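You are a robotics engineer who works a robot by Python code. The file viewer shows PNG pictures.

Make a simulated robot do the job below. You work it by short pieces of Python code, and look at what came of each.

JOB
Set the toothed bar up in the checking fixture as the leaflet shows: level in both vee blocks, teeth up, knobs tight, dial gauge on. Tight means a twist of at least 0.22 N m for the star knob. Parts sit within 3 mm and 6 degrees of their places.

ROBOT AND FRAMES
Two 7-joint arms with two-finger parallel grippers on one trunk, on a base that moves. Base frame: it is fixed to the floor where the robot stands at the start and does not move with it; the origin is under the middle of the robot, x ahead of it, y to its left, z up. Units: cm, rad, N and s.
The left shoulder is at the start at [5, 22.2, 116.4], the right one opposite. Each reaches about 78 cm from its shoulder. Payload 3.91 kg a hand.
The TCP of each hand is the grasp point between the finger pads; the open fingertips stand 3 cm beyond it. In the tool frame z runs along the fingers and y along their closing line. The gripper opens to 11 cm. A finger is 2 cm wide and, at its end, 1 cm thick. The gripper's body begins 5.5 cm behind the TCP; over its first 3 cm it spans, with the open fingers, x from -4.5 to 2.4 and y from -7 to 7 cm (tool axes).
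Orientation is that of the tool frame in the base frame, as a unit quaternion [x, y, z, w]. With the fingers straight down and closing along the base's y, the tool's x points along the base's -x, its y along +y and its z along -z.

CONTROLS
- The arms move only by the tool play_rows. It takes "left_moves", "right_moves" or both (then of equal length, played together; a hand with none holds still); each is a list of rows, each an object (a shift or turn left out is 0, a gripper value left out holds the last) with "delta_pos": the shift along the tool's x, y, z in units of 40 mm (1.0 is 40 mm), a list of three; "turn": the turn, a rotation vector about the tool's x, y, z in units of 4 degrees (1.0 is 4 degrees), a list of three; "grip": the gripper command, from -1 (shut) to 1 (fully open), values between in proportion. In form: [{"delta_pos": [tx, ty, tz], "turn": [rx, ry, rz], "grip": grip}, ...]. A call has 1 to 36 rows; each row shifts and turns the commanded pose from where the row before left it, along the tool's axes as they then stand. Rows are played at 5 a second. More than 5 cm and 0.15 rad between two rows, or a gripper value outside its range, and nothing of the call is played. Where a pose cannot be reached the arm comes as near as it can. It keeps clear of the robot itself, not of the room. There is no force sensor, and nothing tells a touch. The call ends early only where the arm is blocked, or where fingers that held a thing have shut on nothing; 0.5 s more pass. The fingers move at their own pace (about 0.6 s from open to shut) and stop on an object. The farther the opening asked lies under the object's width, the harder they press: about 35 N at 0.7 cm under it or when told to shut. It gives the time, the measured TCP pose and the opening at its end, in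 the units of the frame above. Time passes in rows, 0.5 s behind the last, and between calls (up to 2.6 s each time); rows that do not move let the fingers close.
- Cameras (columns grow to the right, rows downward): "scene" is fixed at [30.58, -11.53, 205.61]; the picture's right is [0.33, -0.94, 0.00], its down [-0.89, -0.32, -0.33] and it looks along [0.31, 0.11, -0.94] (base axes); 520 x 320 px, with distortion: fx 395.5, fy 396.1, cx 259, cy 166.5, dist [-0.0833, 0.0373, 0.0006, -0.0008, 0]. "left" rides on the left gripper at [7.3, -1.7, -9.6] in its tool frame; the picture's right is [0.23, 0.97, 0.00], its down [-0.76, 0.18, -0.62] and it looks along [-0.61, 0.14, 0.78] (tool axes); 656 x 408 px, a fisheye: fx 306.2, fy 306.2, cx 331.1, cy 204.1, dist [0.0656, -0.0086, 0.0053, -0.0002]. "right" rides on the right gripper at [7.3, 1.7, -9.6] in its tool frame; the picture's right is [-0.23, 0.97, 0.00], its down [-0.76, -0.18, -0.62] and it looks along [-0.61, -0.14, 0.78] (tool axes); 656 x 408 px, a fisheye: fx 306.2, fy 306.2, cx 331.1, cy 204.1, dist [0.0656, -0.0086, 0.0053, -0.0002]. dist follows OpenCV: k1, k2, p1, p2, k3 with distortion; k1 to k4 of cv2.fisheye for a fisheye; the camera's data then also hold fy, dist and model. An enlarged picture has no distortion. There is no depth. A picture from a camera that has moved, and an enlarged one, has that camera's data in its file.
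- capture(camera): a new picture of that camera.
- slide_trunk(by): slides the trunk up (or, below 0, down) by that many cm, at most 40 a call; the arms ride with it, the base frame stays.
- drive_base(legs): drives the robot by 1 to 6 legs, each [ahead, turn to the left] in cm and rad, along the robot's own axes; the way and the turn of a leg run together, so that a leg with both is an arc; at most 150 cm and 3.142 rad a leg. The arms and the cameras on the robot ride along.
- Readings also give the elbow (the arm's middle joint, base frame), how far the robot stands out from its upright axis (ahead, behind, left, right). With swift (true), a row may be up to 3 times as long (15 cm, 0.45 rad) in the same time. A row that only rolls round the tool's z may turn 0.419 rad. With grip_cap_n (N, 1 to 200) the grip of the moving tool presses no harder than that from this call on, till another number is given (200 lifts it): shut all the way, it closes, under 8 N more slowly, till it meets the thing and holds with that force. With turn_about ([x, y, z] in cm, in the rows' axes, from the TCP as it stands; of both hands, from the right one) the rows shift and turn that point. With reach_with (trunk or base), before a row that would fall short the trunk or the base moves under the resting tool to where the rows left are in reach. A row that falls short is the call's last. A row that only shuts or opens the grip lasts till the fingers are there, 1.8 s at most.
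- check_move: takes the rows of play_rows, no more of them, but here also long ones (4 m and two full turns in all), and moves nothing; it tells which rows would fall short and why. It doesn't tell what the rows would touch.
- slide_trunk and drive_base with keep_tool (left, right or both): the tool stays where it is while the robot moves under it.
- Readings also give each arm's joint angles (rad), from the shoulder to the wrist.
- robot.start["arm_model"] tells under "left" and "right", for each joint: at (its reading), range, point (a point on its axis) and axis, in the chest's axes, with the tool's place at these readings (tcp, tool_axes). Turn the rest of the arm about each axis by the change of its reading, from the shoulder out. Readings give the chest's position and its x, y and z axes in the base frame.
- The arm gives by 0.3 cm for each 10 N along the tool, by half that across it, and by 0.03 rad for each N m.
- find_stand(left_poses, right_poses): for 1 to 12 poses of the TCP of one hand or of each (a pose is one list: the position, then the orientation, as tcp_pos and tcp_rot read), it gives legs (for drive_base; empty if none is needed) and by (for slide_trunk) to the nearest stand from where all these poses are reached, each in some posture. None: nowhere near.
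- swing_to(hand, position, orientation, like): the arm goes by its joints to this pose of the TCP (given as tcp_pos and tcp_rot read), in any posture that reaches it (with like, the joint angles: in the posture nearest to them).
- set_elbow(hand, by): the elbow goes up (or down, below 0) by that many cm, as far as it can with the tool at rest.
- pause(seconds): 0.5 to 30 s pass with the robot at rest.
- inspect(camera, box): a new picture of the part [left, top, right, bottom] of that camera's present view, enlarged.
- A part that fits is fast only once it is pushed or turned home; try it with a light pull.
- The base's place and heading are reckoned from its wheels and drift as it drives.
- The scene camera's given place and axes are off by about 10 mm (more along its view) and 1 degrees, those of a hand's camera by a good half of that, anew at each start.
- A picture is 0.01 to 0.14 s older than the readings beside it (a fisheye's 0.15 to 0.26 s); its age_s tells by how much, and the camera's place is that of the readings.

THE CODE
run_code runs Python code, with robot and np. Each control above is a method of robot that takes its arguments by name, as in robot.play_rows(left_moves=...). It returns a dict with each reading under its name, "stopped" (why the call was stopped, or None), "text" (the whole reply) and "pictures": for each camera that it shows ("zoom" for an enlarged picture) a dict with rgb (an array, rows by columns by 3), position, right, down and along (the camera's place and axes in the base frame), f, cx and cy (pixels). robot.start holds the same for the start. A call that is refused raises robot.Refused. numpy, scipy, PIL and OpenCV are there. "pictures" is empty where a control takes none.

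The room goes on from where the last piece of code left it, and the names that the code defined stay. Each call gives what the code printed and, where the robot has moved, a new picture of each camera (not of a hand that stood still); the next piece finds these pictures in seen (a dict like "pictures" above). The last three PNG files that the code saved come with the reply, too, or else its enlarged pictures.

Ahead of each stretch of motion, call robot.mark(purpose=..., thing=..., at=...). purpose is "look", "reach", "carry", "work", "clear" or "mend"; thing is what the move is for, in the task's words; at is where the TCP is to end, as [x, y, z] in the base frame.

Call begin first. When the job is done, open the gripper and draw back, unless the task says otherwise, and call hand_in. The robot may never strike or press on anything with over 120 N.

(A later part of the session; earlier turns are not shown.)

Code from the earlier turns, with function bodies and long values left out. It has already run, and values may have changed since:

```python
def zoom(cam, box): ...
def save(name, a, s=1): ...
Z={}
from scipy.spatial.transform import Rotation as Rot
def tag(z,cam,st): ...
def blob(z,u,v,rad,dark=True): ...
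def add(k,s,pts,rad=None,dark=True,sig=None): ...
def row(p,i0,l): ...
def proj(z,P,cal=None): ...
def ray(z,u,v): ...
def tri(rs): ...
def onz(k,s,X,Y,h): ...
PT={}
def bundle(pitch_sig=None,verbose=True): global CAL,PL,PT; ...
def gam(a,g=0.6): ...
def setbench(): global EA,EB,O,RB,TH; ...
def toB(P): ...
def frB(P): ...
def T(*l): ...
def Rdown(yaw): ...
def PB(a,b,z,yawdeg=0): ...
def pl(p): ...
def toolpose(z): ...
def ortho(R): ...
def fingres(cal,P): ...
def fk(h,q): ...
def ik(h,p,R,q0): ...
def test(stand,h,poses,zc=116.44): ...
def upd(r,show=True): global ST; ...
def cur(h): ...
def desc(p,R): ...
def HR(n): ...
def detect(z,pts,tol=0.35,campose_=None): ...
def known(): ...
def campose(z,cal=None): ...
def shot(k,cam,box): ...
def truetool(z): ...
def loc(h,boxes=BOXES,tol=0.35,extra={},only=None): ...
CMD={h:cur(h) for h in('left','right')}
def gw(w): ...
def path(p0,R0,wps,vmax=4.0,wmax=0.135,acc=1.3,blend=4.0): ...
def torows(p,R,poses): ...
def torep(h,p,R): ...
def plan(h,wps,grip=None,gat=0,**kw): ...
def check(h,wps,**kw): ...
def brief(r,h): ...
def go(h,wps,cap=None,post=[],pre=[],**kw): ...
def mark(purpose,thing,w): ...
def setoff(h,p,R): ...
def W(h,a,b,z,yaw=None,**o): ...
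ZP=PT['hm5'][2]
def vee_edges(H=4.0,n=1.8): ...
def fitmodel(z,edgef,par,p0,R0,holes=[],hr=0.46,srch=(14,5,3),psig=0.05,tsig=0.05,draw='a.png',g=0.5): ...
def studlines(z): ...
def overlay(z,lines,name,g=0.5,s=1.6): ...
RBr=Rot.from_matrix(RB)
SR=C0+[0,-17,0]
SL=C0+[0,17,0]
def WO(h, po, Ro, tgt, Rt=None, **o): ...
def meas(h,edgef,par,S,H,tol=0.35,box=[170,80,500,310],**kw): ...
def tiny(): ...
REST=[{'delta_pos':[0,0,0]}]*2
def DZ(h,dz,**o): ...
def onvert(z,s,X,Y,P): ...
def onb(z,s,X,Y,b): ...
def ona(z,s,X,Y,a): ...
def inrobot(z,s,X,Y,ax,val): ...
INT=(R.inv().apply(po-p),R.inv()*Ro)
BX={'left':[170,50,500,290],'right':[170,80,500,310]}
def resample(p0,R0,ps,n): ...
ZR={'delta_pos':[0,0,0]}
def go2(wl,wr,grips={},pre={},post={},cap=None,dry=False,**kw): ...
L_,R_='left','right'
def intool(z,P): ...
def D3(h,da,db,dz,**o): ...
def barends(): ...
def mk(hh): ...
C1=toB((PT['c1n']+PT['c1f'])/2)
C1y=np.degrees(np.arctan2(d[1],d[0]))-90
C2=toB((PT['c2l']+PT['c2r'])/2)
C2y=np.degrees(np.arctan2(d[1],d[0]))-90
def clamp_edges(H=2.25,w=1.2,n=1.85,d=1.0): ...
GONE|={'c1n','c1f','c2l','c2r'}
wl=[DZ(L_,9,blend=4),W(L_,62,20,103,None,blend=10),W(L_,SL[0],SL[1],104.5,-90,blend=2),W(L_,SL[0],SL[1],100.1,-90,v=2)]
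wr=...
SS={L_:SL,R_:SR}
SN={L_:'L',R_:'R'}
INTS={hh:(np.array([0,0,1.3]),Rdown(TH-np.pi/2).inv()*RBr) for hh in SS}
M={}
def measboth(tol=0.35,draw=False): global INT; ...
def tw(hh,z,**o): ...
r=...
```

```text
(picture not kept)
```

```python
def tg(hh,z,g=0.65,H=2.28,**o):
    po,Ro=M[hh]; e=toB(po+Ro.apply([0,0,-H]))-SS[hh]; return D3(hh,-g*e[0],-g*e[1],z-po[2],**o)
r=go2(*[[tg(hh,98.02,v=0.2,blend=0.05),tg(hh,96.75,v=0.35)] for hh in(L_,R_)],post={L_:REST}); measboth()
```

```text
7 every row is in reach
t 71.9 stopped None w 7.96 q [1.695, -0.185, -1.663, 1.574, 1.695, -1.452, 0.281] chest z 116.66
["left joints allow a turn about the tool's z of: [3.142, -2.793]", "right joints allow a turn about the tool's z of: [4.363, -1.396]"]
  meas-cmd [-0.12  0.05 -0.18] [ 0.09  0.13 -0.02]
t 71.9 stopped None w 7.96 q [1.318, 1.62, -1.319, 1.838, -1.559, 1.567, -1.456] chest z 116.66
["left joints allow a turn about the tool's z of: [3.142, -2.793]", "right joints allow a turn about the tool's z of: [4.363, -1.396]"]
  meas-cmd [ 0.12 -0.07 -0.08] [-0.32  0.06  0.25]
left 5 pts ['hf0', 'hf1', 'hf4', 'hn1', 'hn4'] rms px 0.15 shift [0.31 0.06 0.  ] [-0.04 -0.05  0.01] sd [0.035 0.023 0.018]
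  true ab z=[ 56.61 -16.31  97.96] yaw=-89.75 zaxis=[-0.002 -0.004 -1.   ]
fit [ 56.601 -16.374  96.753] rot(a,b,z)deg [-0.06 -0.07  0.09] par [2.281 1.2   1.003] n 77 2 med px 0.06
in tool [-0.064 -0.002  1.206]
  hole bottom - stud top f [-0.003 -0.036 -1.056]
  hole bottom - stud top n [-0.003 -0.045 -0.399]
right 4 pts ['hf7', 'hf8', 'hn7', 'hn8'] rms px 0.05 shift [0.18 0.07 0.02] [-0.01 -0.02 -0.08] sd [0.06  0.054 0.02 ]
  true ab z=[ 56.65 -50.44  97.91] yaw=-89.95 zaxis=[ 0.001  0.001 -1.   ]
fit [ 56.633 -50.354  96.741] rot(a,b,z)deg [-0.18 -0.03  0.14] par [2.29  1.199 1.11 ] n 73 2 med px 0.26
in tool [ 0.086 -0.019  1.168]
  hole bottom - stud top f [ 0.027 -0.017 -1.07 ]
  hole bottom - stud top n [ 0.027 -0.031 -0.409]
at 72 s; pictures: scene, right, left, t.png
```

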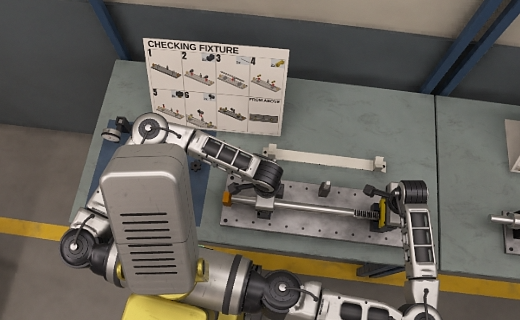

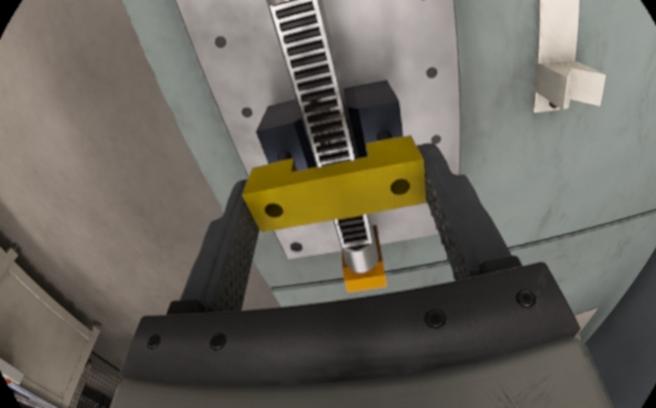

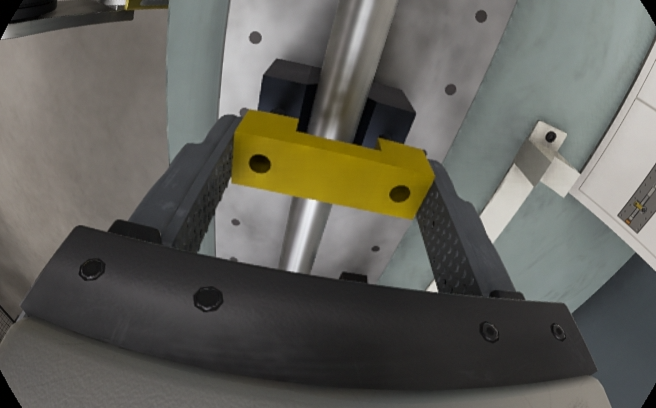

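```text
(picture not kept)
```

```python
r=go2(*[[tg(hh,ZP+6.28-0.22,g=0,v=0.6)] for hh in(L_,R_)],post={L_:REST}); measboth(draw=True)
print([M[hh][0][2]-ZP for hh in SS])
```

```text
7 every row is in reach
t 73.4 stopped None w 7.96 q [1.649, -0.19, -1.705, 1.567, 1.653, -1.419, 0.283] chest z 116.69
["left joints allow a turn about the tool's z of: [3.142, -2.793]", "right joints allow a turn about the tool's z of: [4.363, -1.396]"]
  meas-cmd [ 0.07 -0.05  0.09] [0.2  0.21 0.03]
t 73.4 stopped None w 7.96 q [1.272, 1.616, -1.354, 1.831, -1.576, 1.487, -1.457] chest z 116.69
["left joints allow a turn about the tool's z of: [3.142, -2.793]", "right joints allow a turn about the tool's z of: [4.363, -1.396]"]
  meas-cmd [-0.03 -0.18  0.2 ] [-0.22 -0.06  0.21]
left 6 pts ['hf0', 'hf1', 'hf3', 'hf4', 'hn1', 'hn3'] rms px 0.14 shift [ 0.12  0.17 -0.06] [-0.18 -0.05 -0.06] sd [0.037 0.027 0.015]
  true ab z=[ 56.61 -16.31  95.53] yaw=-89.77 zaxis=[-0.004 -0.004 -1.   ]
fit [ 56.611 -16.375  94.331] rot(a,b,z)deg [-0.07  0.18 -0.02] par [2.272 1.2   1.011] n 76 0 med px 0.03
in tool [-0.064  0.003  1.201]
  hole bottom - stud top f [-0.004 -0.042 -3.491]
  hole bottom - stud top n [-0.003 -0.04  -2.808]
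right 5 pts ['hf7', 'hf8', 'hn10', 'hn7', 'hn8'] rms px 0.04 shift [ 0.3   0.17 -0.04] [-0.02  0.01 -0.08] sd [0.05  0.022 0.015]
  true ab z=[ 56.63 -50.46  95.5 ] yaw=-89.97 zaxis=[ 0.002  0.003 -1.   ]
fit [ 56.615 -50.363  94.335] rot(a,b,z)deg [-0.32 -0.03  0.01] par [2.307 1.192 1.032] n 72 0 med px 0.03
in tool [ 0.091 -0.018  1.169]
  hole bottom - stud top f [ 0.009 -0.038 -3.476]
  hole bottom - stud top n [ 0.009 -0.04  -2.815]
[np.float64(6.273451698504843), np.float64(6.277812978195968)]
at 73 s; pictures: scene, right, left, left.png, right.png
```

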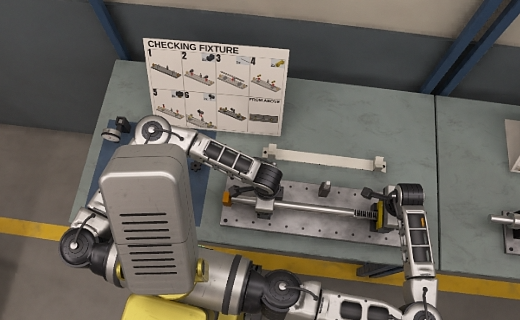

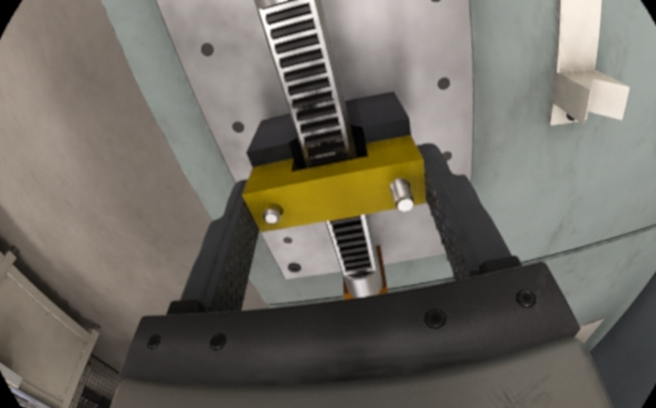

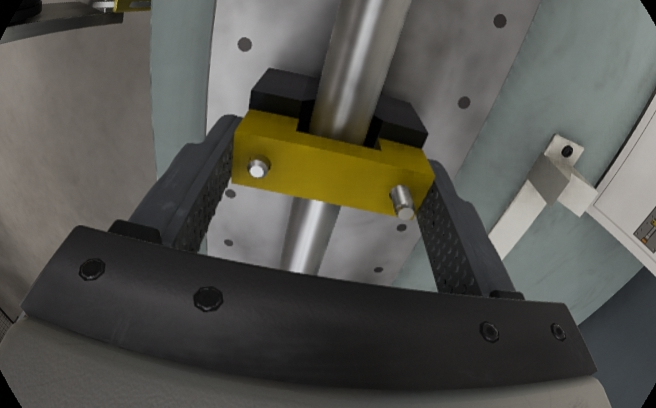

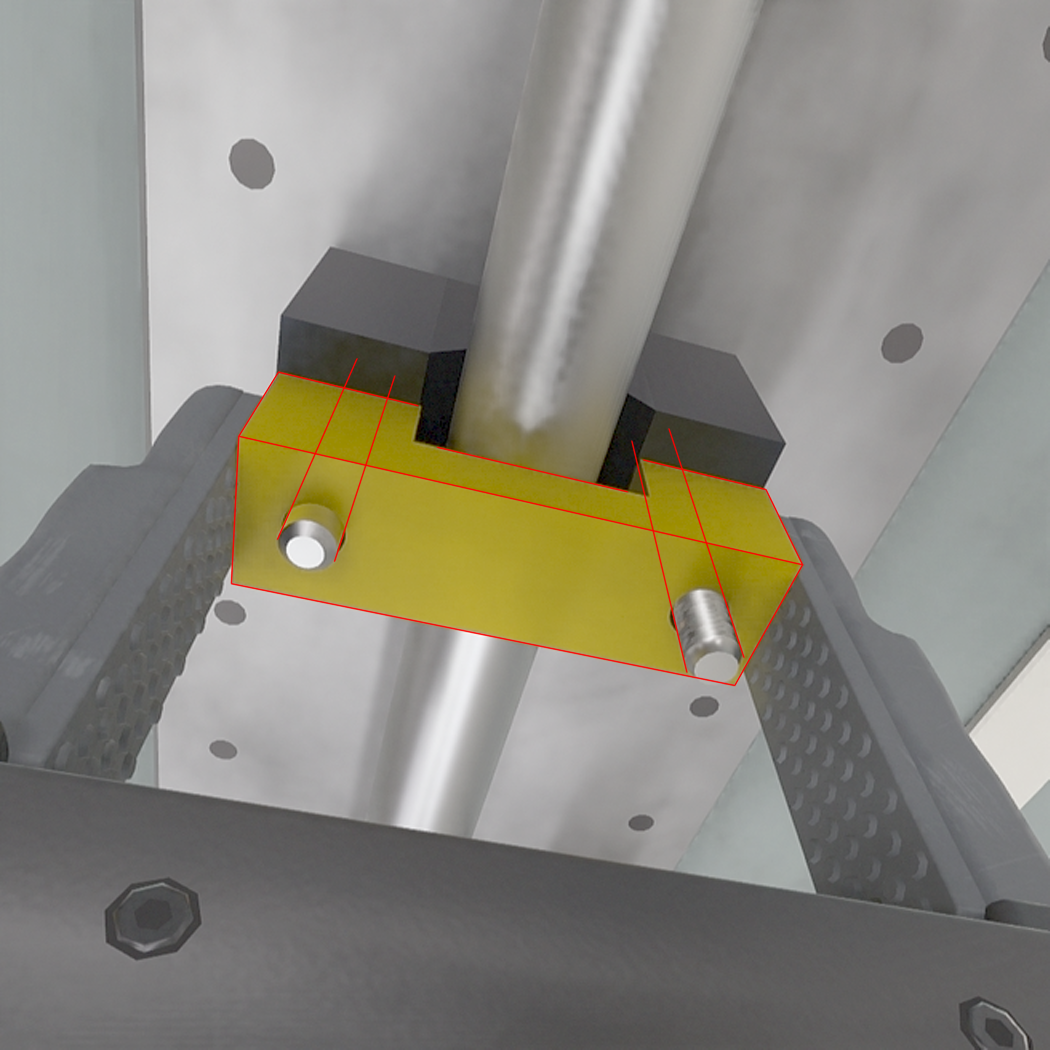

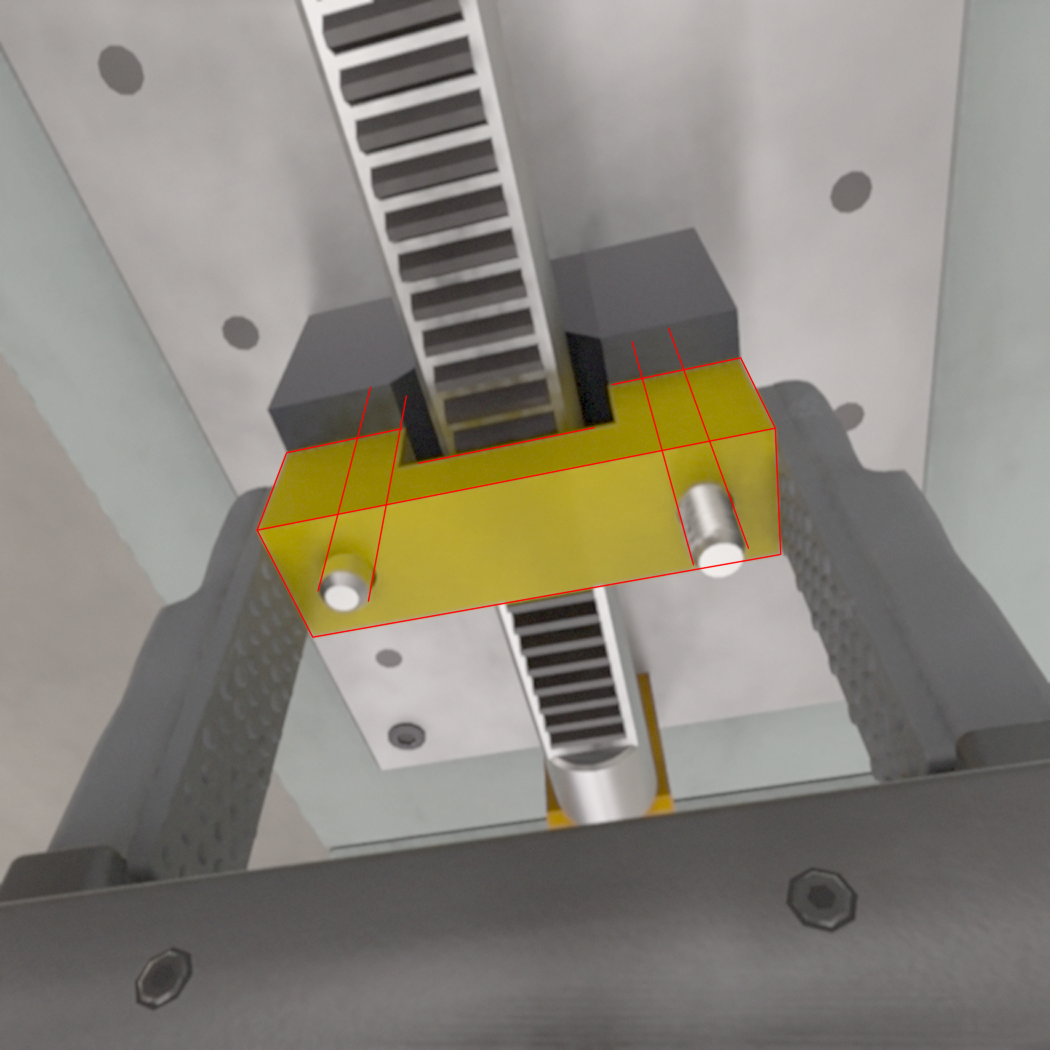

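```python
def phase(k,s,n,l):
    c=toB(PT[n]); q=np.array([toB(onz(k,s,*x,c[2]-0.1)) for x in l]); q=q-q.mean(0); a=np.arctan2(q[:,1],q[:,0])
    return np.degrees(np.angle(np.exp(6j*a).sum()))/6, np.hypot(q[:,0],q[:,1]).mean()
ph2=phase('p3',2,'k2',[(628,64),(667,84),(664,125),(623,142),(587,122),(590,83)]); ph1=phase('l2',1.6,'k1',[(692,408),(760,430),(778,500),(738,548),(677,528),(652,455)])
print(ph1,ph2); K1=toB(PT['k1']); K2=toB(PT['k2'])
K2y=(ph2[0]-5)%60+5; print(K2y)
wl=[DZ(L_,8,blend=3),W(L_,K2[0],K2[1],100,K2y,blend=3),W(L_,K2[0],K2[1],94,K2y)]
wr=[DZ(R_,9.5)]
mark('reach','far star knob',W(L_,K2[0],K2[1],89.45))
r=go2(wl,wr,grips={L_:(gw(5.5),0.45)},pre={L_:[{'grip':gw(9.8)}],R_:[{'grip':gw(9.8)}]},post={L_:REST})
h=L_
if r:
    p,R=loc(h,tol=0.6); setoff(h,p,R)
    shot('k',h,[280,75,390,175]); save('a.png',gam(Z['k']['rgb'],.7),1.6)
```

```text
(np.float64(12.556973647953887), np.float64(1.3739804379918275)) (np.float64(6.167906083262985), np.float64(1.385531749658232))
6.167906083262985
22 every row is in reach
t 78.2 stopped None w 5.45 q [1.721, 0.597, -1.868, 1.976, 1.597, -1.332, 1.571] chest z 116.51
["left joints allow a turn about the tool's z of: [4.538, -1.396]", "right joints allow a turn about the tool's z of: [4.363, -1.571]"]
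  meas-cmd [ 0.16 -0.1  -0.12] [ 0.17 -0.02  0.04]
t 78.2 stopped None w 9.76 q [1.4, 1.587, -1.157, 1.801, -1.51, 1.806, -1.45] chest z 116.51
["left joints allow a turn about the tool's z of: [4.538, -1.396]", "right joints allow a turn about the tool's z of: [4.363, -1.571]"]
  meas-cmd [ 0.1  -0.1   0.04] [-0.15 -0.04  0.09]
left 1 pts ['k2'] rms px 0.05 shift [0.17 0.23 0.  ] [ 0.   -0.    0.04] sd [0.199 0.28  0.2  ]
  true ab z=[66.89  7.08 93.85] yaw=6.27 zaxis=[ 0.003  0.003 -1.   ]
at 78 s; pictures: scene, right, left, a.png
```

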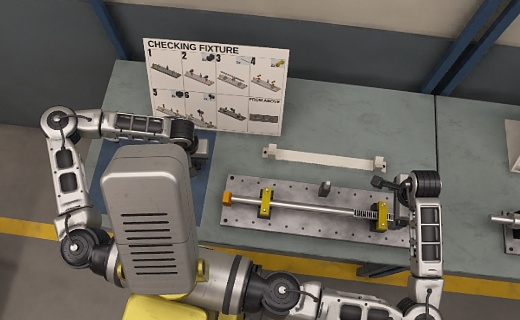

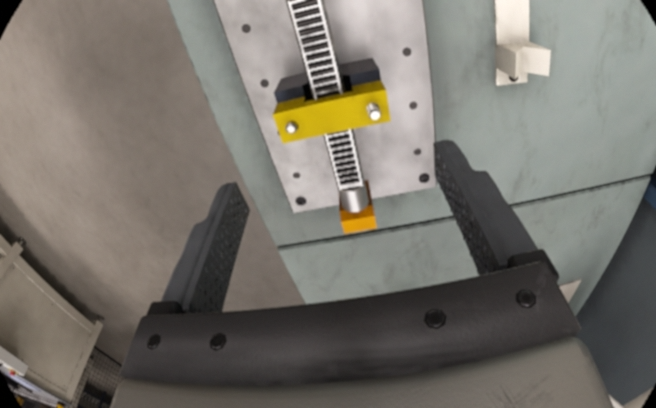

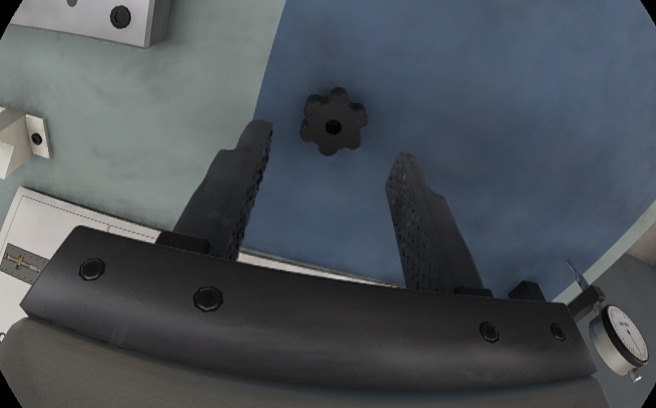

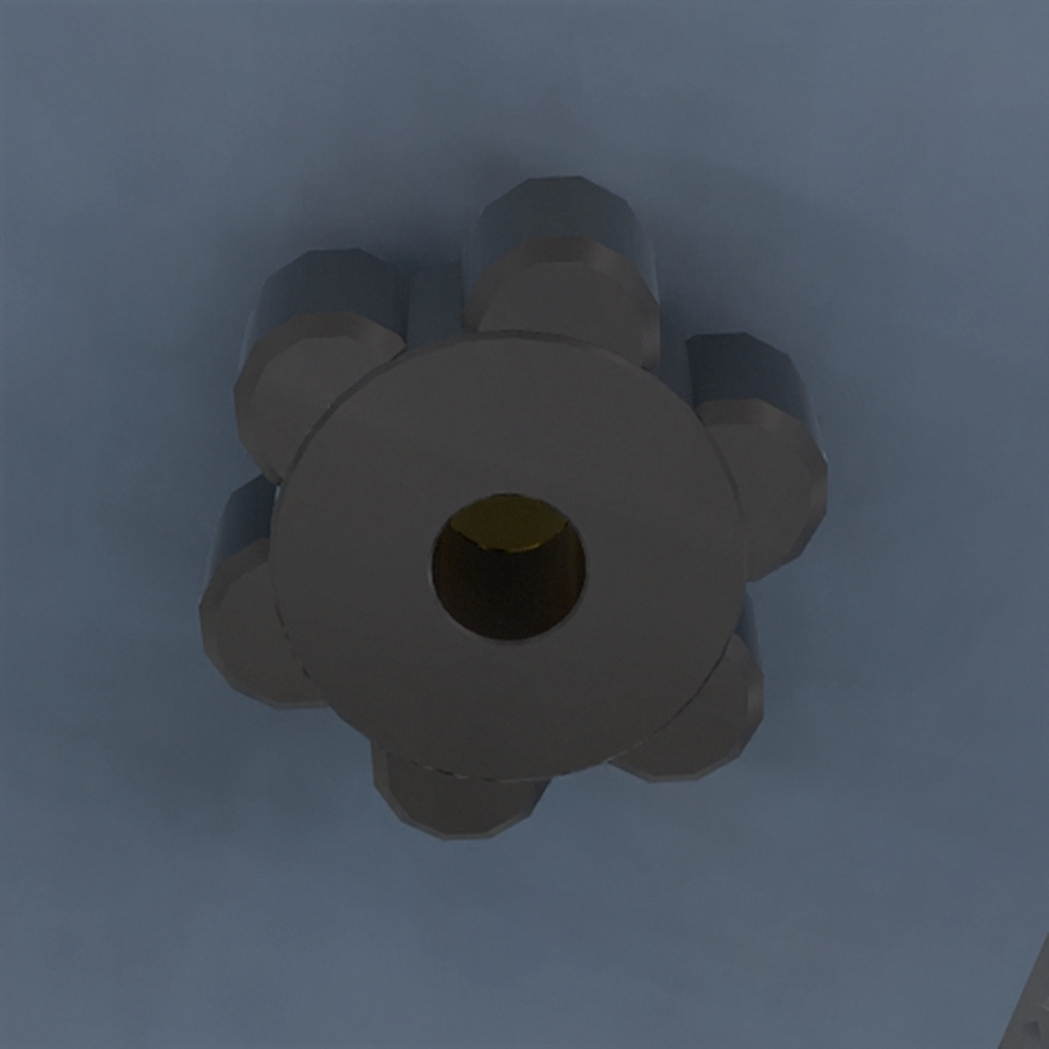

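```python
zt2=K2[2]
print([np.linalg.norm(onz('k',1.6,*q,zt2)-onz('k',1.6,510,568,zt2)).round(3) for q in((271,540),(747,570),(510,331),(505,779),(432,568),(586,568))])
r=go(h,[W(h,K2[0],K2[1],89.5,K2y,v=1.8)],post=[ZR,{'grip':-1.0},ZR])
shot('k',h,[270,95,390,225]); save('a.png',gam(Z['k']['rgb'],.6),1.6)
```

```text
[np.float64(1.345), np.float64(1.332), np.float64(1.338), np.float64(1.327), np.float64(0.438), np.float64(0.427)]
t 80.3 stopped None w 3.25 q [1.628, 0.586, -1.911, 1.953, 1.501, -1.262, 1.58] chest z 116.51
["left joints allow a turn about the tool's z of: [4.538, -1.396]"]
  meas-cmd [ 0.    0.02 -0.18] [-0.18  0.17  0.12]
at 80 s; pictures: scene, left, a.png
```

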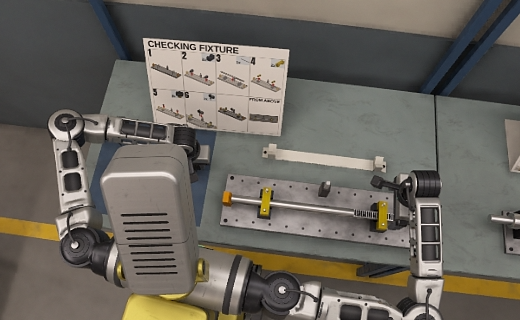

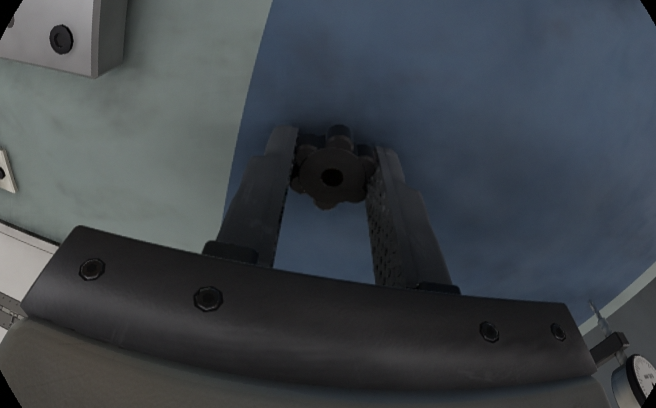

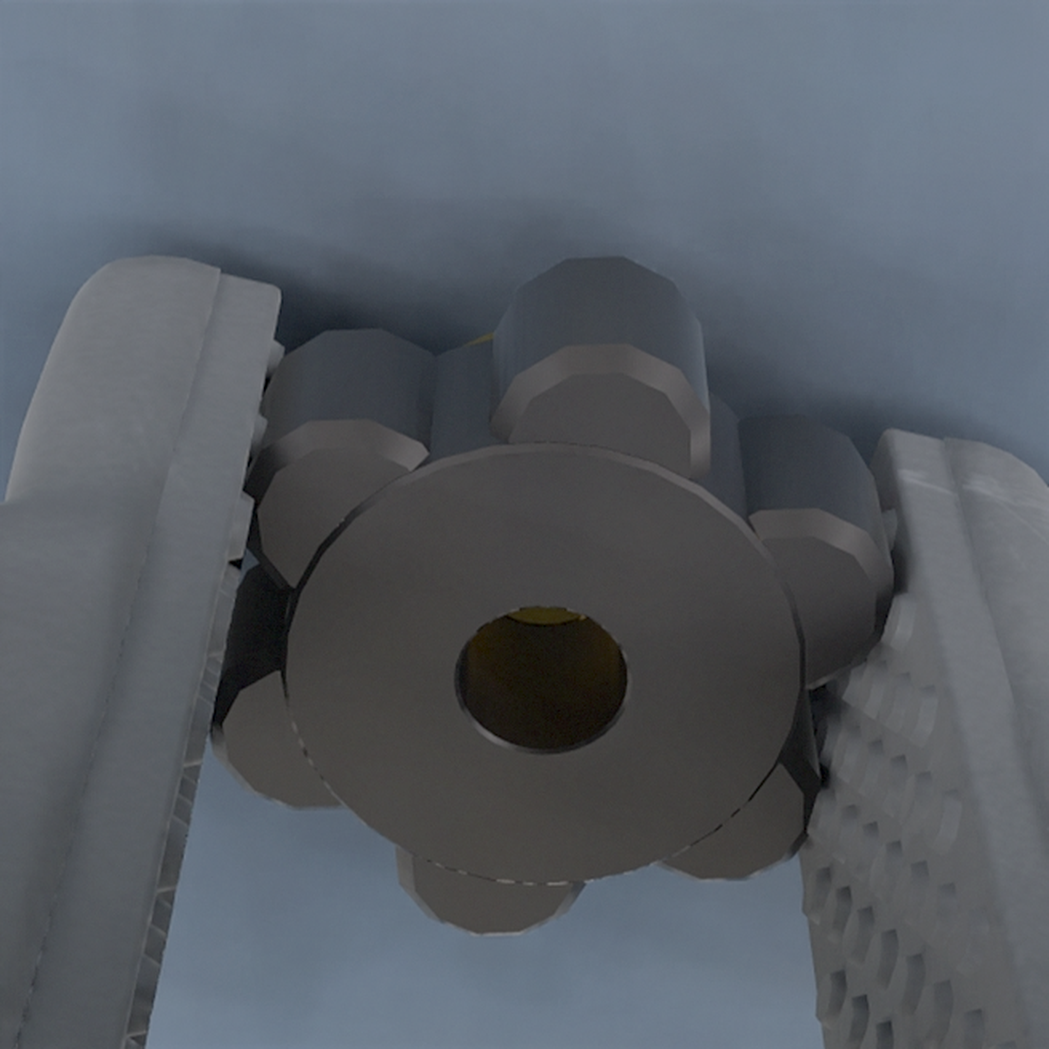

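```python
def tray(z,s,X,Y):
    c,d=ray(z,(X+.5)/s-.5,(Y+.5)/s-.5); p,R=truetool(z); return R.inv().apply(c-p),R.inv().apply(d)
def tz(z,s,X,Y,zz):
    c,d=tray(z,s,X,Y); return c+d*(zz-c[2])/d[2]
def circ(Q):
    Q=np.array(Q); x=np.linalg.lstsq(np.c_[2*Q[:,:2],np.ones(len(Q))],(Q[:,:2]**2).sum(1),rcond=None)[0]; return x[:2],np.sqrt(x[2]+x[:2]@x[:2])
for zz in(1.2,1.3,1.4):
    print(zz,circ([tz(Z['k'],1.6,*q,zz) for q in((284,660),(804,665),(548,442),(535,884))]),circ([tz(Z['k'],1.6,*q,zz) for q in((457,680),(628,680),(545,606),(540,752))]))
KT=np.r_[circ([tz(Z['k'],1.6,*q,1.3) for q in((284,660),(804,665),(548,442),(535,884))])[0],1.3]
for n in('sLf','sRf'): PT[n][2]=95.61
GONE.add('k2'); S=toB(PT['sLf']); KH=2.3
zh=S[2]+KH+KT[2]
wps=[DZ(h,12,blend=5),W(h,S[0],S[1],103.5,58,blend=2),W(h,S[0],S[1],zh+0.6,58,v=1.5)]
rows,ps=plan(h,wps); t=robot.check_move(left_moves=rows)['text']; print(len(rows),t)
def kmeas(h,S,tol=0.4,pic='a.png'):
    p,R=loc(h,tol=tol,only=lambda n:n[0]=='h'); setoff(h,p,R); e=toB(p+R.apply(KT+[0,0,KH]))-S; print('  knob bottom - stud top',e)
    shot('k',h,[270,95,390,225] if h==L_ else [275,120,395,250]); save(pic,gam(Z['k']['rgb'],.6),1.6); return p,R,e
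if 'every row' in t:
    mark('carry','far star knob',W(h,S[0],S[1],zh))
    r=go(h,wps,post=REST); p,R,e=kmeas(h,S,0.6)
```

```text
1.2 (array([ 0.015, -0.014]), np.float64(1.324492918646558)) (array([ 0.   , -0.017]), np.float64(0.4384426755551419))
1.3 (array([-0.049,  0.001]), np.float64(1.3376117425407288)) (array([-0.064, -0.001]), np.float64(0.44278535807712505))
1.4 (array([-0.113,  0.017]), np.float64(1.3507305664348985)) (array([-0.128,  0.014]), np.float64(0.4471280405991075))
15 every row is in reach
t 83.8 stopped None w 3.22 q [1.854, -0.188, -1.758, 1.485, 1.878, -1.365, 2.726] chest z 116.51
["left joints allow a turn about the tool's z of: [5.76, -0.349]"]
  meas-cmd [ 0.02 -0.08 -0.11] [ 0.12  0.24 -0.13]
left 5 pts ['hf2', 'hf3', 'hn0', 'hn2', 'hn3'] rms px 0.09 shift [ 0.2  -0.   -0.02] [ 0.06  0.   -0.02] sd [0.056 0.05  0.018]
  true ab z=[ 59.39 -16.55  99.79] yaw=57.77 zaxis=[-0.004  0.    -1.   ]
  knob bottom - stud top [-0.111 -0.17   0.58 ]
at 84 s; pictures: scene, left, a.png
```

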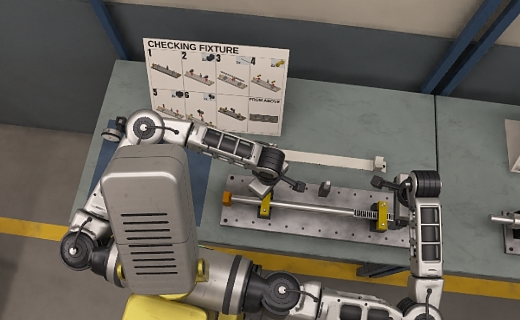

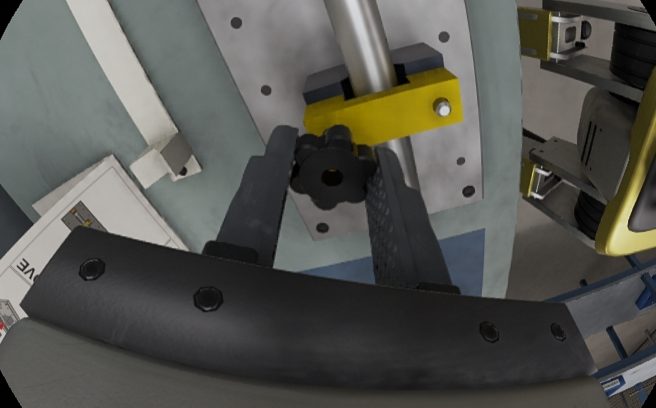

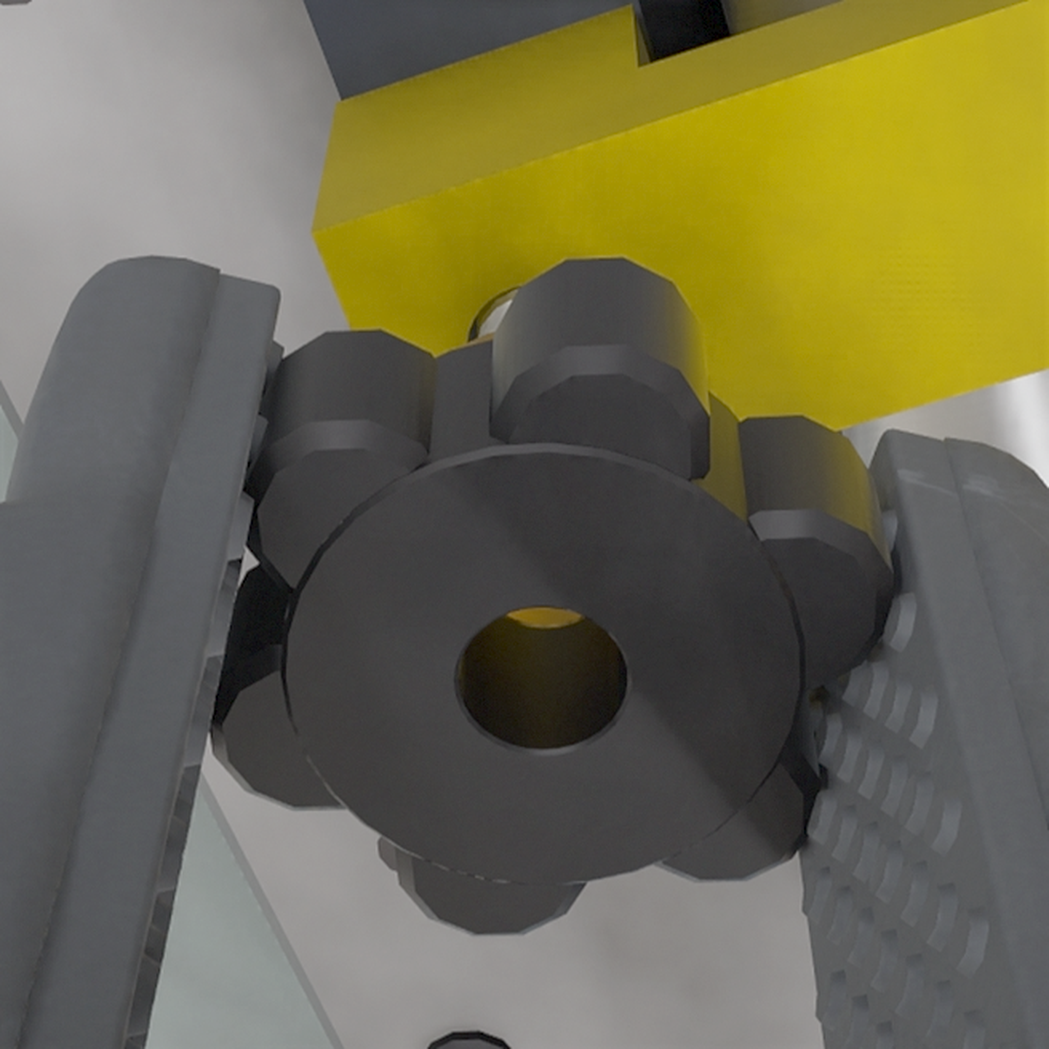

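```python
r=go(h,[D3(h,-.9*e[0],-.9*e[1],0.18-e[2])],post=REST); p,R,e=kmeas(h,S)
if np.hypot(*e[:2])<0.14:
    z0=CMD[h][0][2]-e[2]  # commanded z at which the knob's bottom is level with the stud's top
    r=go(h,[D3(h,-.65*e[0],-.65*e[1],0.08-e[2],v=0.2,blend=0.03),D3(h,-.65*e[0],-.65*e[1],-0.6-e[2],v=0.25)],post=REST); p,R,e=kmeas(h,S)
    print('cmd depth',CMD[h][0][2]-z0)
```

```text
t 84.7 stopped None w 3.22 q [1.845, -0.185, -1.766, 1.491, 1.869, -1.356, 2.726] chest z 116.51
["left joints allow a turn about the tool's z of: [5.76, -0.349]"]
  meas-cmd [ 0.06 -0.15 -0.22] [ 0.14  0.08 -0.21]
left 4 pts ['hf2', 'hf3', 'hn0', 'hn2'] rms px 0.09 shift [0.15 0.06 0.02] [0.07 0.05 0.03] sd [0.062 0.053 0.024]
  true ab z=[ 59.48 -16.4   99.32] yaw=57.74 zaxis=[-0.003  0.001 -1.   ]
  knob bottom - stud top [-0.01  -0.021  0.11 ]
t 86.0 stopped None w 3.22 q [1.834, -0.187, -1.777, 1.494, 1.859, -1.346, 2.731] chest z 116.51
["left joints allow a turn about the tool's z of: [5.76, -0.349]"]
  meas-cmd [-0.15 -0.08 -0.05] [ 0.12  0.09 -0.08]
left 4 pts ['hf2', 'hf3', 'hn0', 'hn2'] rms px 0.08 shift [ 0.32 -0.   -0.1 ] [ 0.07  0.04 -0.09] sd [0.057 0.047 0.023]
  true ab z=[ 59.45 -16.39  98.66] yaw=57.75 zaxis=[-0.002  0.    -1.   ]
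  knob bottom - stud top [-0.044 -0.006 -0.546]
cmd depth -0.5999999999999943
at 86 s; pictures: scene, left, a.png
```

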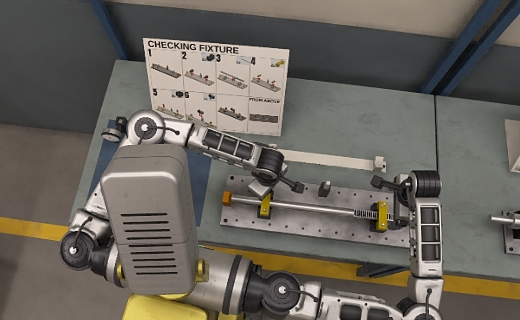

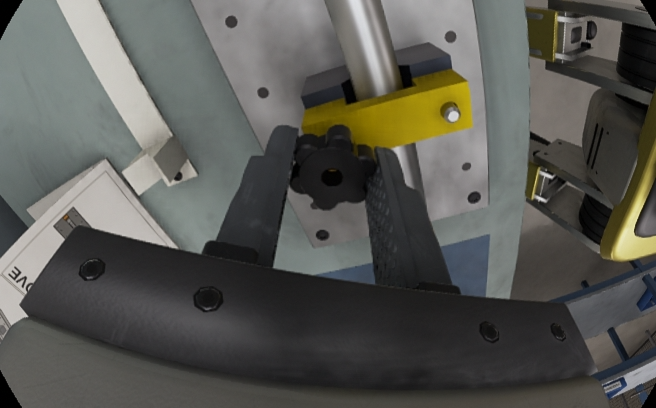

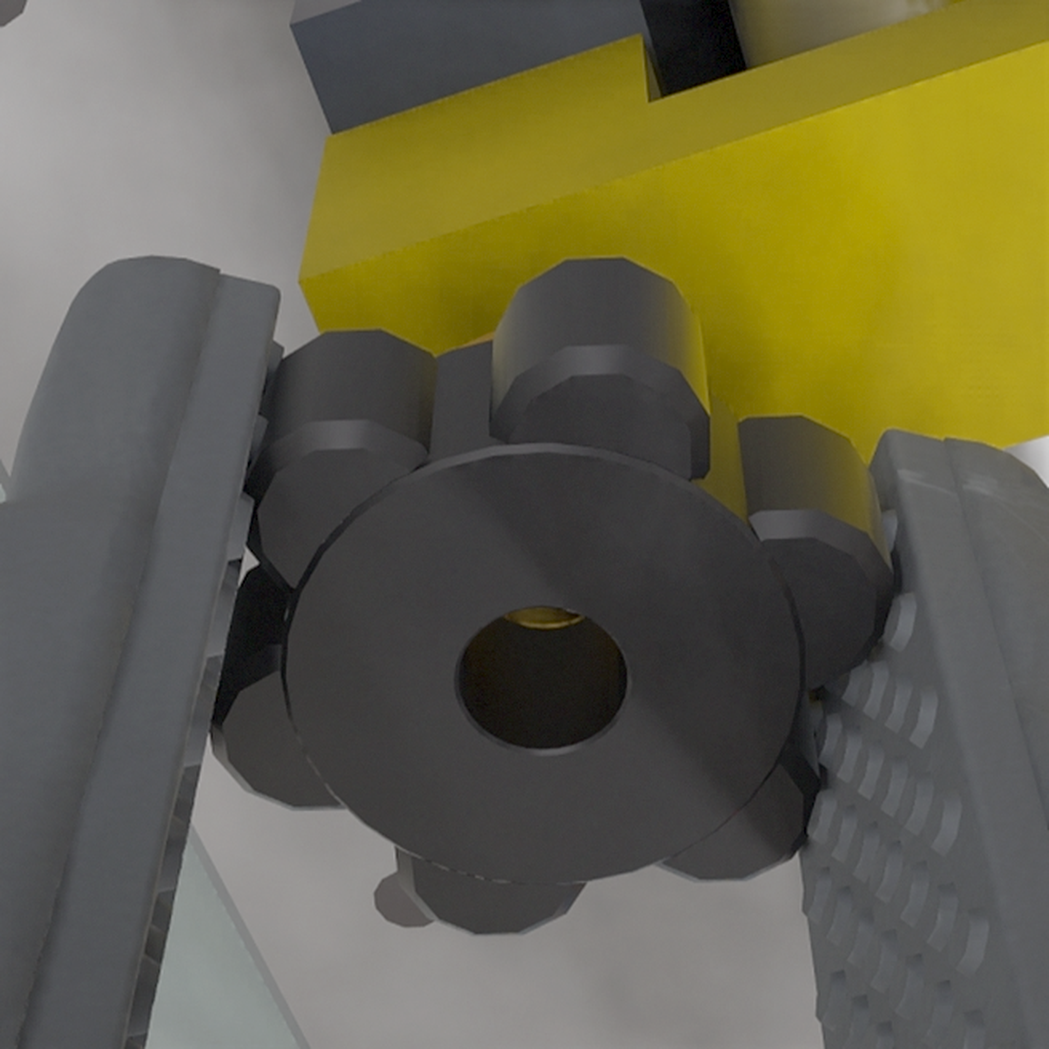

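```python
r=go(h,[D3(h,0.02,0,-0.45,v=0.25)],post=REST); p,R,e=kmeas(h,S); print('cmd depth',CMD[h][0][2]-z0)
```

```text
t 86.9 stopped None w 3.22 q [1.831, -0.187, -1.778, 1.492, 1.854, -1.342, 2.731] chest z 116.52
["left joints allow a turn about the tool's z of: [5.76, -0.349]"]
  meas-cmd [-0.03 -0.14  0.23] [ 0.08  0.05 -0.14]
left 4 pts ['hf2', 'hf3', 'hn0', 'hn2'] rms px 0.08 shift [ 0.2   0.04 -0.12] [ 0.04  0.03 -0.02] sd [0.055 0.045 0.022]
  true ab z=[ 59.47 -16.4   98.48] yaw=57.76 zaxis=[-0.002 -0.001 -1.   ]
  knob bottom - stud top [-0.015 -0.024 -0.733]
cmd depth -1.0499999999999972
at 87 s; pictures: scene, a.png
```

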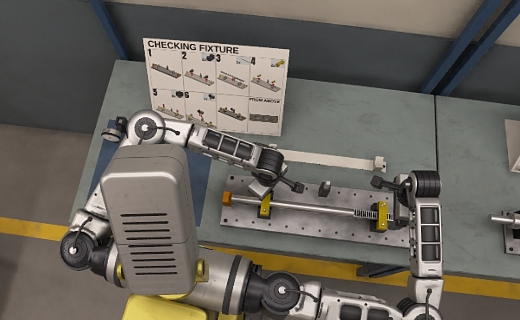

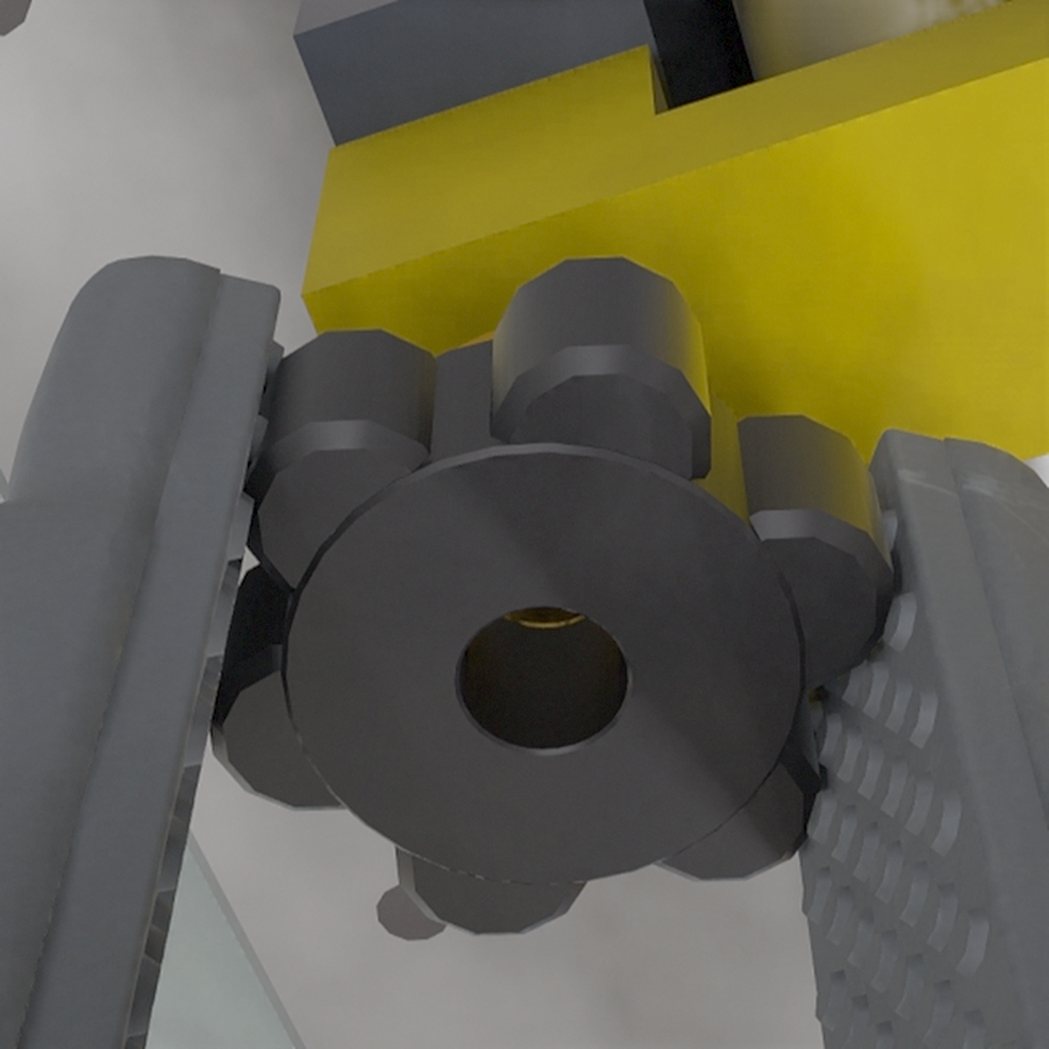

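```python
def rollrows(deg,step=22.0):
    # deg>0: clockwise seen from above
    n=max(int(np.ceil(abs(deg)/step+1)),2); w=np.ones(n)
    if n>3: w[0]=w[-1]=0.5
    return [{'turn':[0,0,float(deg*x/w.sum()/4)]} for x in w]
def raw(h,rows,cap=None):
    a={h+'_moves':rows}
    if cap: a['grip_cap_n']=cap
    r=upd(robot.play_rows(**a),False); p,R=CMD[h]
    for w in rows: p=p+R.apply(4*np.array(w.get('delta_pos',[0,0,0]),float)); R=R*Rot.from_rotvec(np.radians(4*np.array(w.get('turn',[0,0,0]),float)))
    CMD[h]=(p,R); brief(r,h); return r
rows=rollrows(300); t=robot.check_move(left_moves=rows)['text']; print(t)
if 'every row' in t:
    mark('work','left star knob',DZ(h,-0.2))
    r=raw(h,rows+REST,cap=16); p,R,e=kmeas(h,S); print('cmd depth',CMD[h][0][2]-z0)
```

```text
every row is in reach
t 90.4 stopped None w 3.27 q [1.627, -0.164, -1.599, 1.494, 1.627, -1.538, -2.463] chest z 116.67
["left joints allow a turn about the tool's z of: [0.524, -5.585]"]
  meas-cmd [-0.04  0.02  0.  ] [-0.02 -0.19  0.23]
left 7 pts ['hf0', 'hf1', 'hf2', 'hn0', 'hn3', 'hn4', 'hn5'] rms px 0.12 shift [ 0.28 -0.13  0.01] [0.19 0.1  0.  ] sd [0.041 0.026 0.024]
  true ab z=[ 59.54 -16.41  98.37] yaw=118.16 zaxis=[ 0.001 -0.    -1.   ]
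  knob bottom - stud top [ 0.016 -0.032 -0.838]
cmd depth -1.0499999999999972
at 90 s; pictures: scene, left, a.png
```

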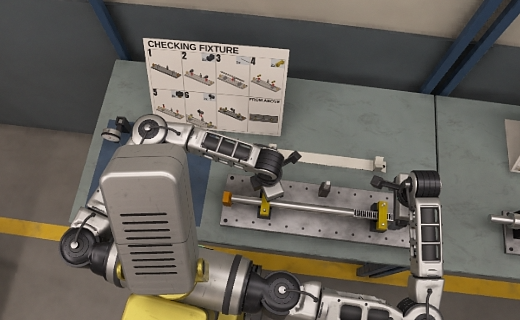

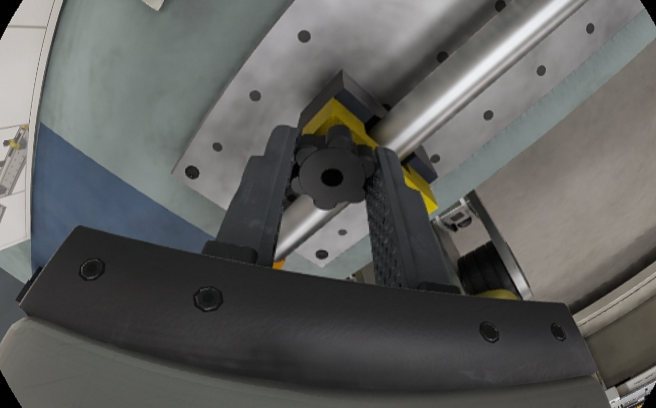

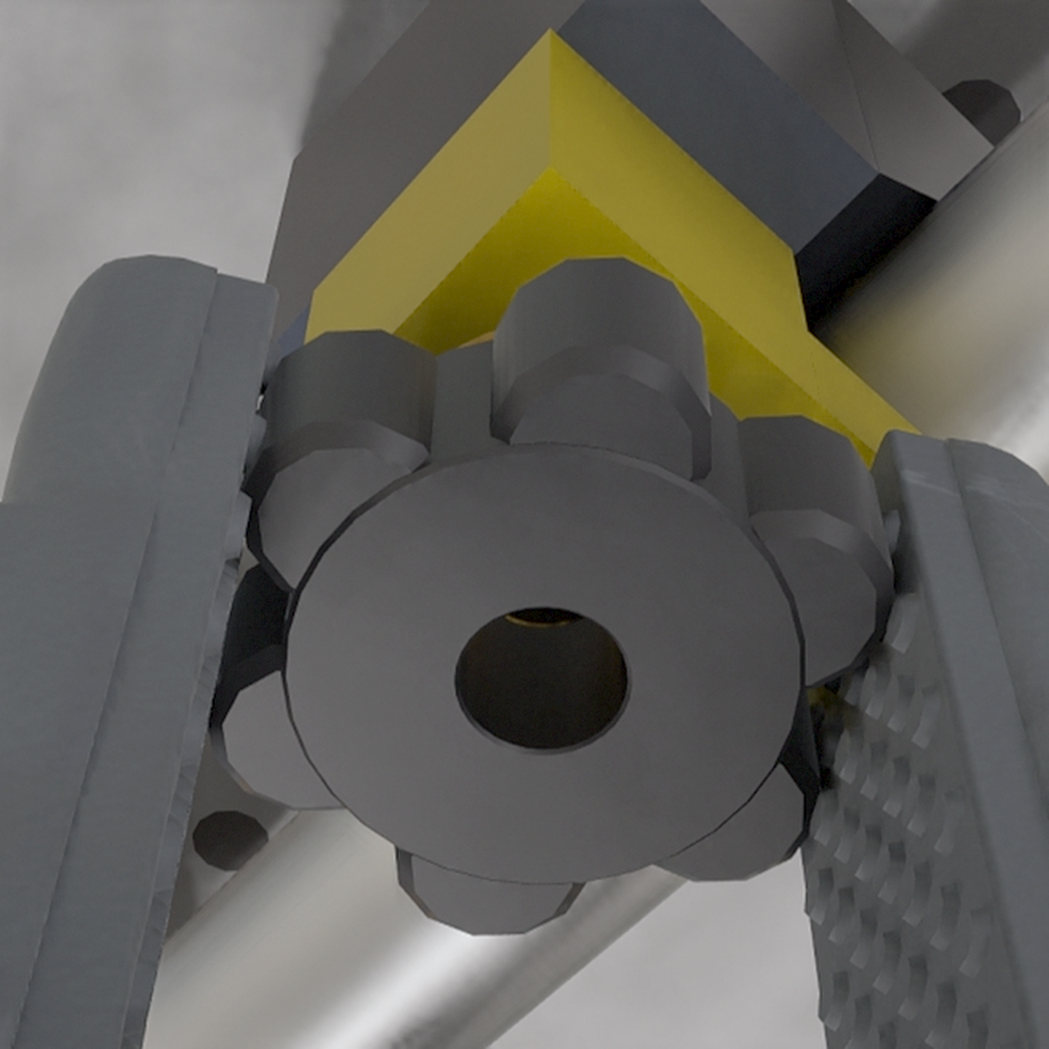

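```python
def knobz(h,S,pic='a.png'):
    p,R=loc(h,tol=0.4,only=lambda n:n[0]=='h'); setoff(h,p,R)
    z=shot('k',h,[270,95,390,225] if h==L_ else [275,120,395,250]); save(pic,gam(z['rgb'],.6),1.2)
    P=frB([S[0],S[1],p[2]-1.25]); d=detect(z,{'k':(P,0.43)},0.4)
    if d:
        q=onvert(z,1,*d['k'],P); print('  knob top',toB(q),'gap to clamp',round(q[2]-KH-ZP-6.275,3),'in tool',intool(z,q))
    return p,R
def stroke(h,back=300,fwd=300,step=22):
    mark('work',h+' star knob',DZ(h,0))
    return raw(h,[{'grip':gw(5.0)}]+rollrows(-back,23.5)+[{'grip':-1.0}]+rollrows(fwd,step)+REST)
for i in range(2):
    r=stroke(h); knobz(h,S,f'k{i}.png')
    if r['stopped'] or r[h+'_gripper_width']>3.36: break
```

```text
t 98.8 stopped None w 3.28 q [1.62, -0.161, -1.595, 1.496, 1.625, -1.541, -2.47] chest z 116.56
["left joints allow a turn about the tool's z of: [0.524, -5.585]"]
  meas-cmd [-0.1  -0.1  -0.19] [ 0.07  0.16 -0.14]
left 7 pts ['hf0', 'hf1', 'hf2', 'hn0', 'hn3', 'hn4', 'hn5'] rms px 0.1 shift [ 0.32  0.06 -0.01] [ 0.13  0.01 -0.05] sd [0.035 0.024 0.021]
  true ab z=[ 59.52 -16.34  98.16] yaw=117.74 zaxis=[-0.003  0.001 -1.   ]
  knob top [ 59.506 -16.338  96.929] gap to clamp 0.297 in tool [-0.004  0.012  1.234]
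t 107.2 stopped None w 3.27 q [1.627, -0.164, -1.6, 1.497, 1.627, -1.538, -2.461] chest z 116.54
["left joints allow a turn about the tool's z of: [0.524, -5.585]"]
  meas-cmd [-0.1  -0.12 -0.21] [ 0.14 -0.03  0.14]
left 8 pts  rms px 0.62 shift [ 0.31  0.06 -0.  ] [ 0.12  0.02 -0.05] sd [0.037 0.025 0.022]
  true ab z=[ 59.52 -16.36  98.15] yaw=118.02 zaxis=[ 0.     0.002 -1.   ]
  knob top [ 59.499 -16.344  96.835] gap to clamp 0.203 in tool [-0.022  0.009  1.319]
at 107 s; pictures: scene, k0.png, k1.png
```

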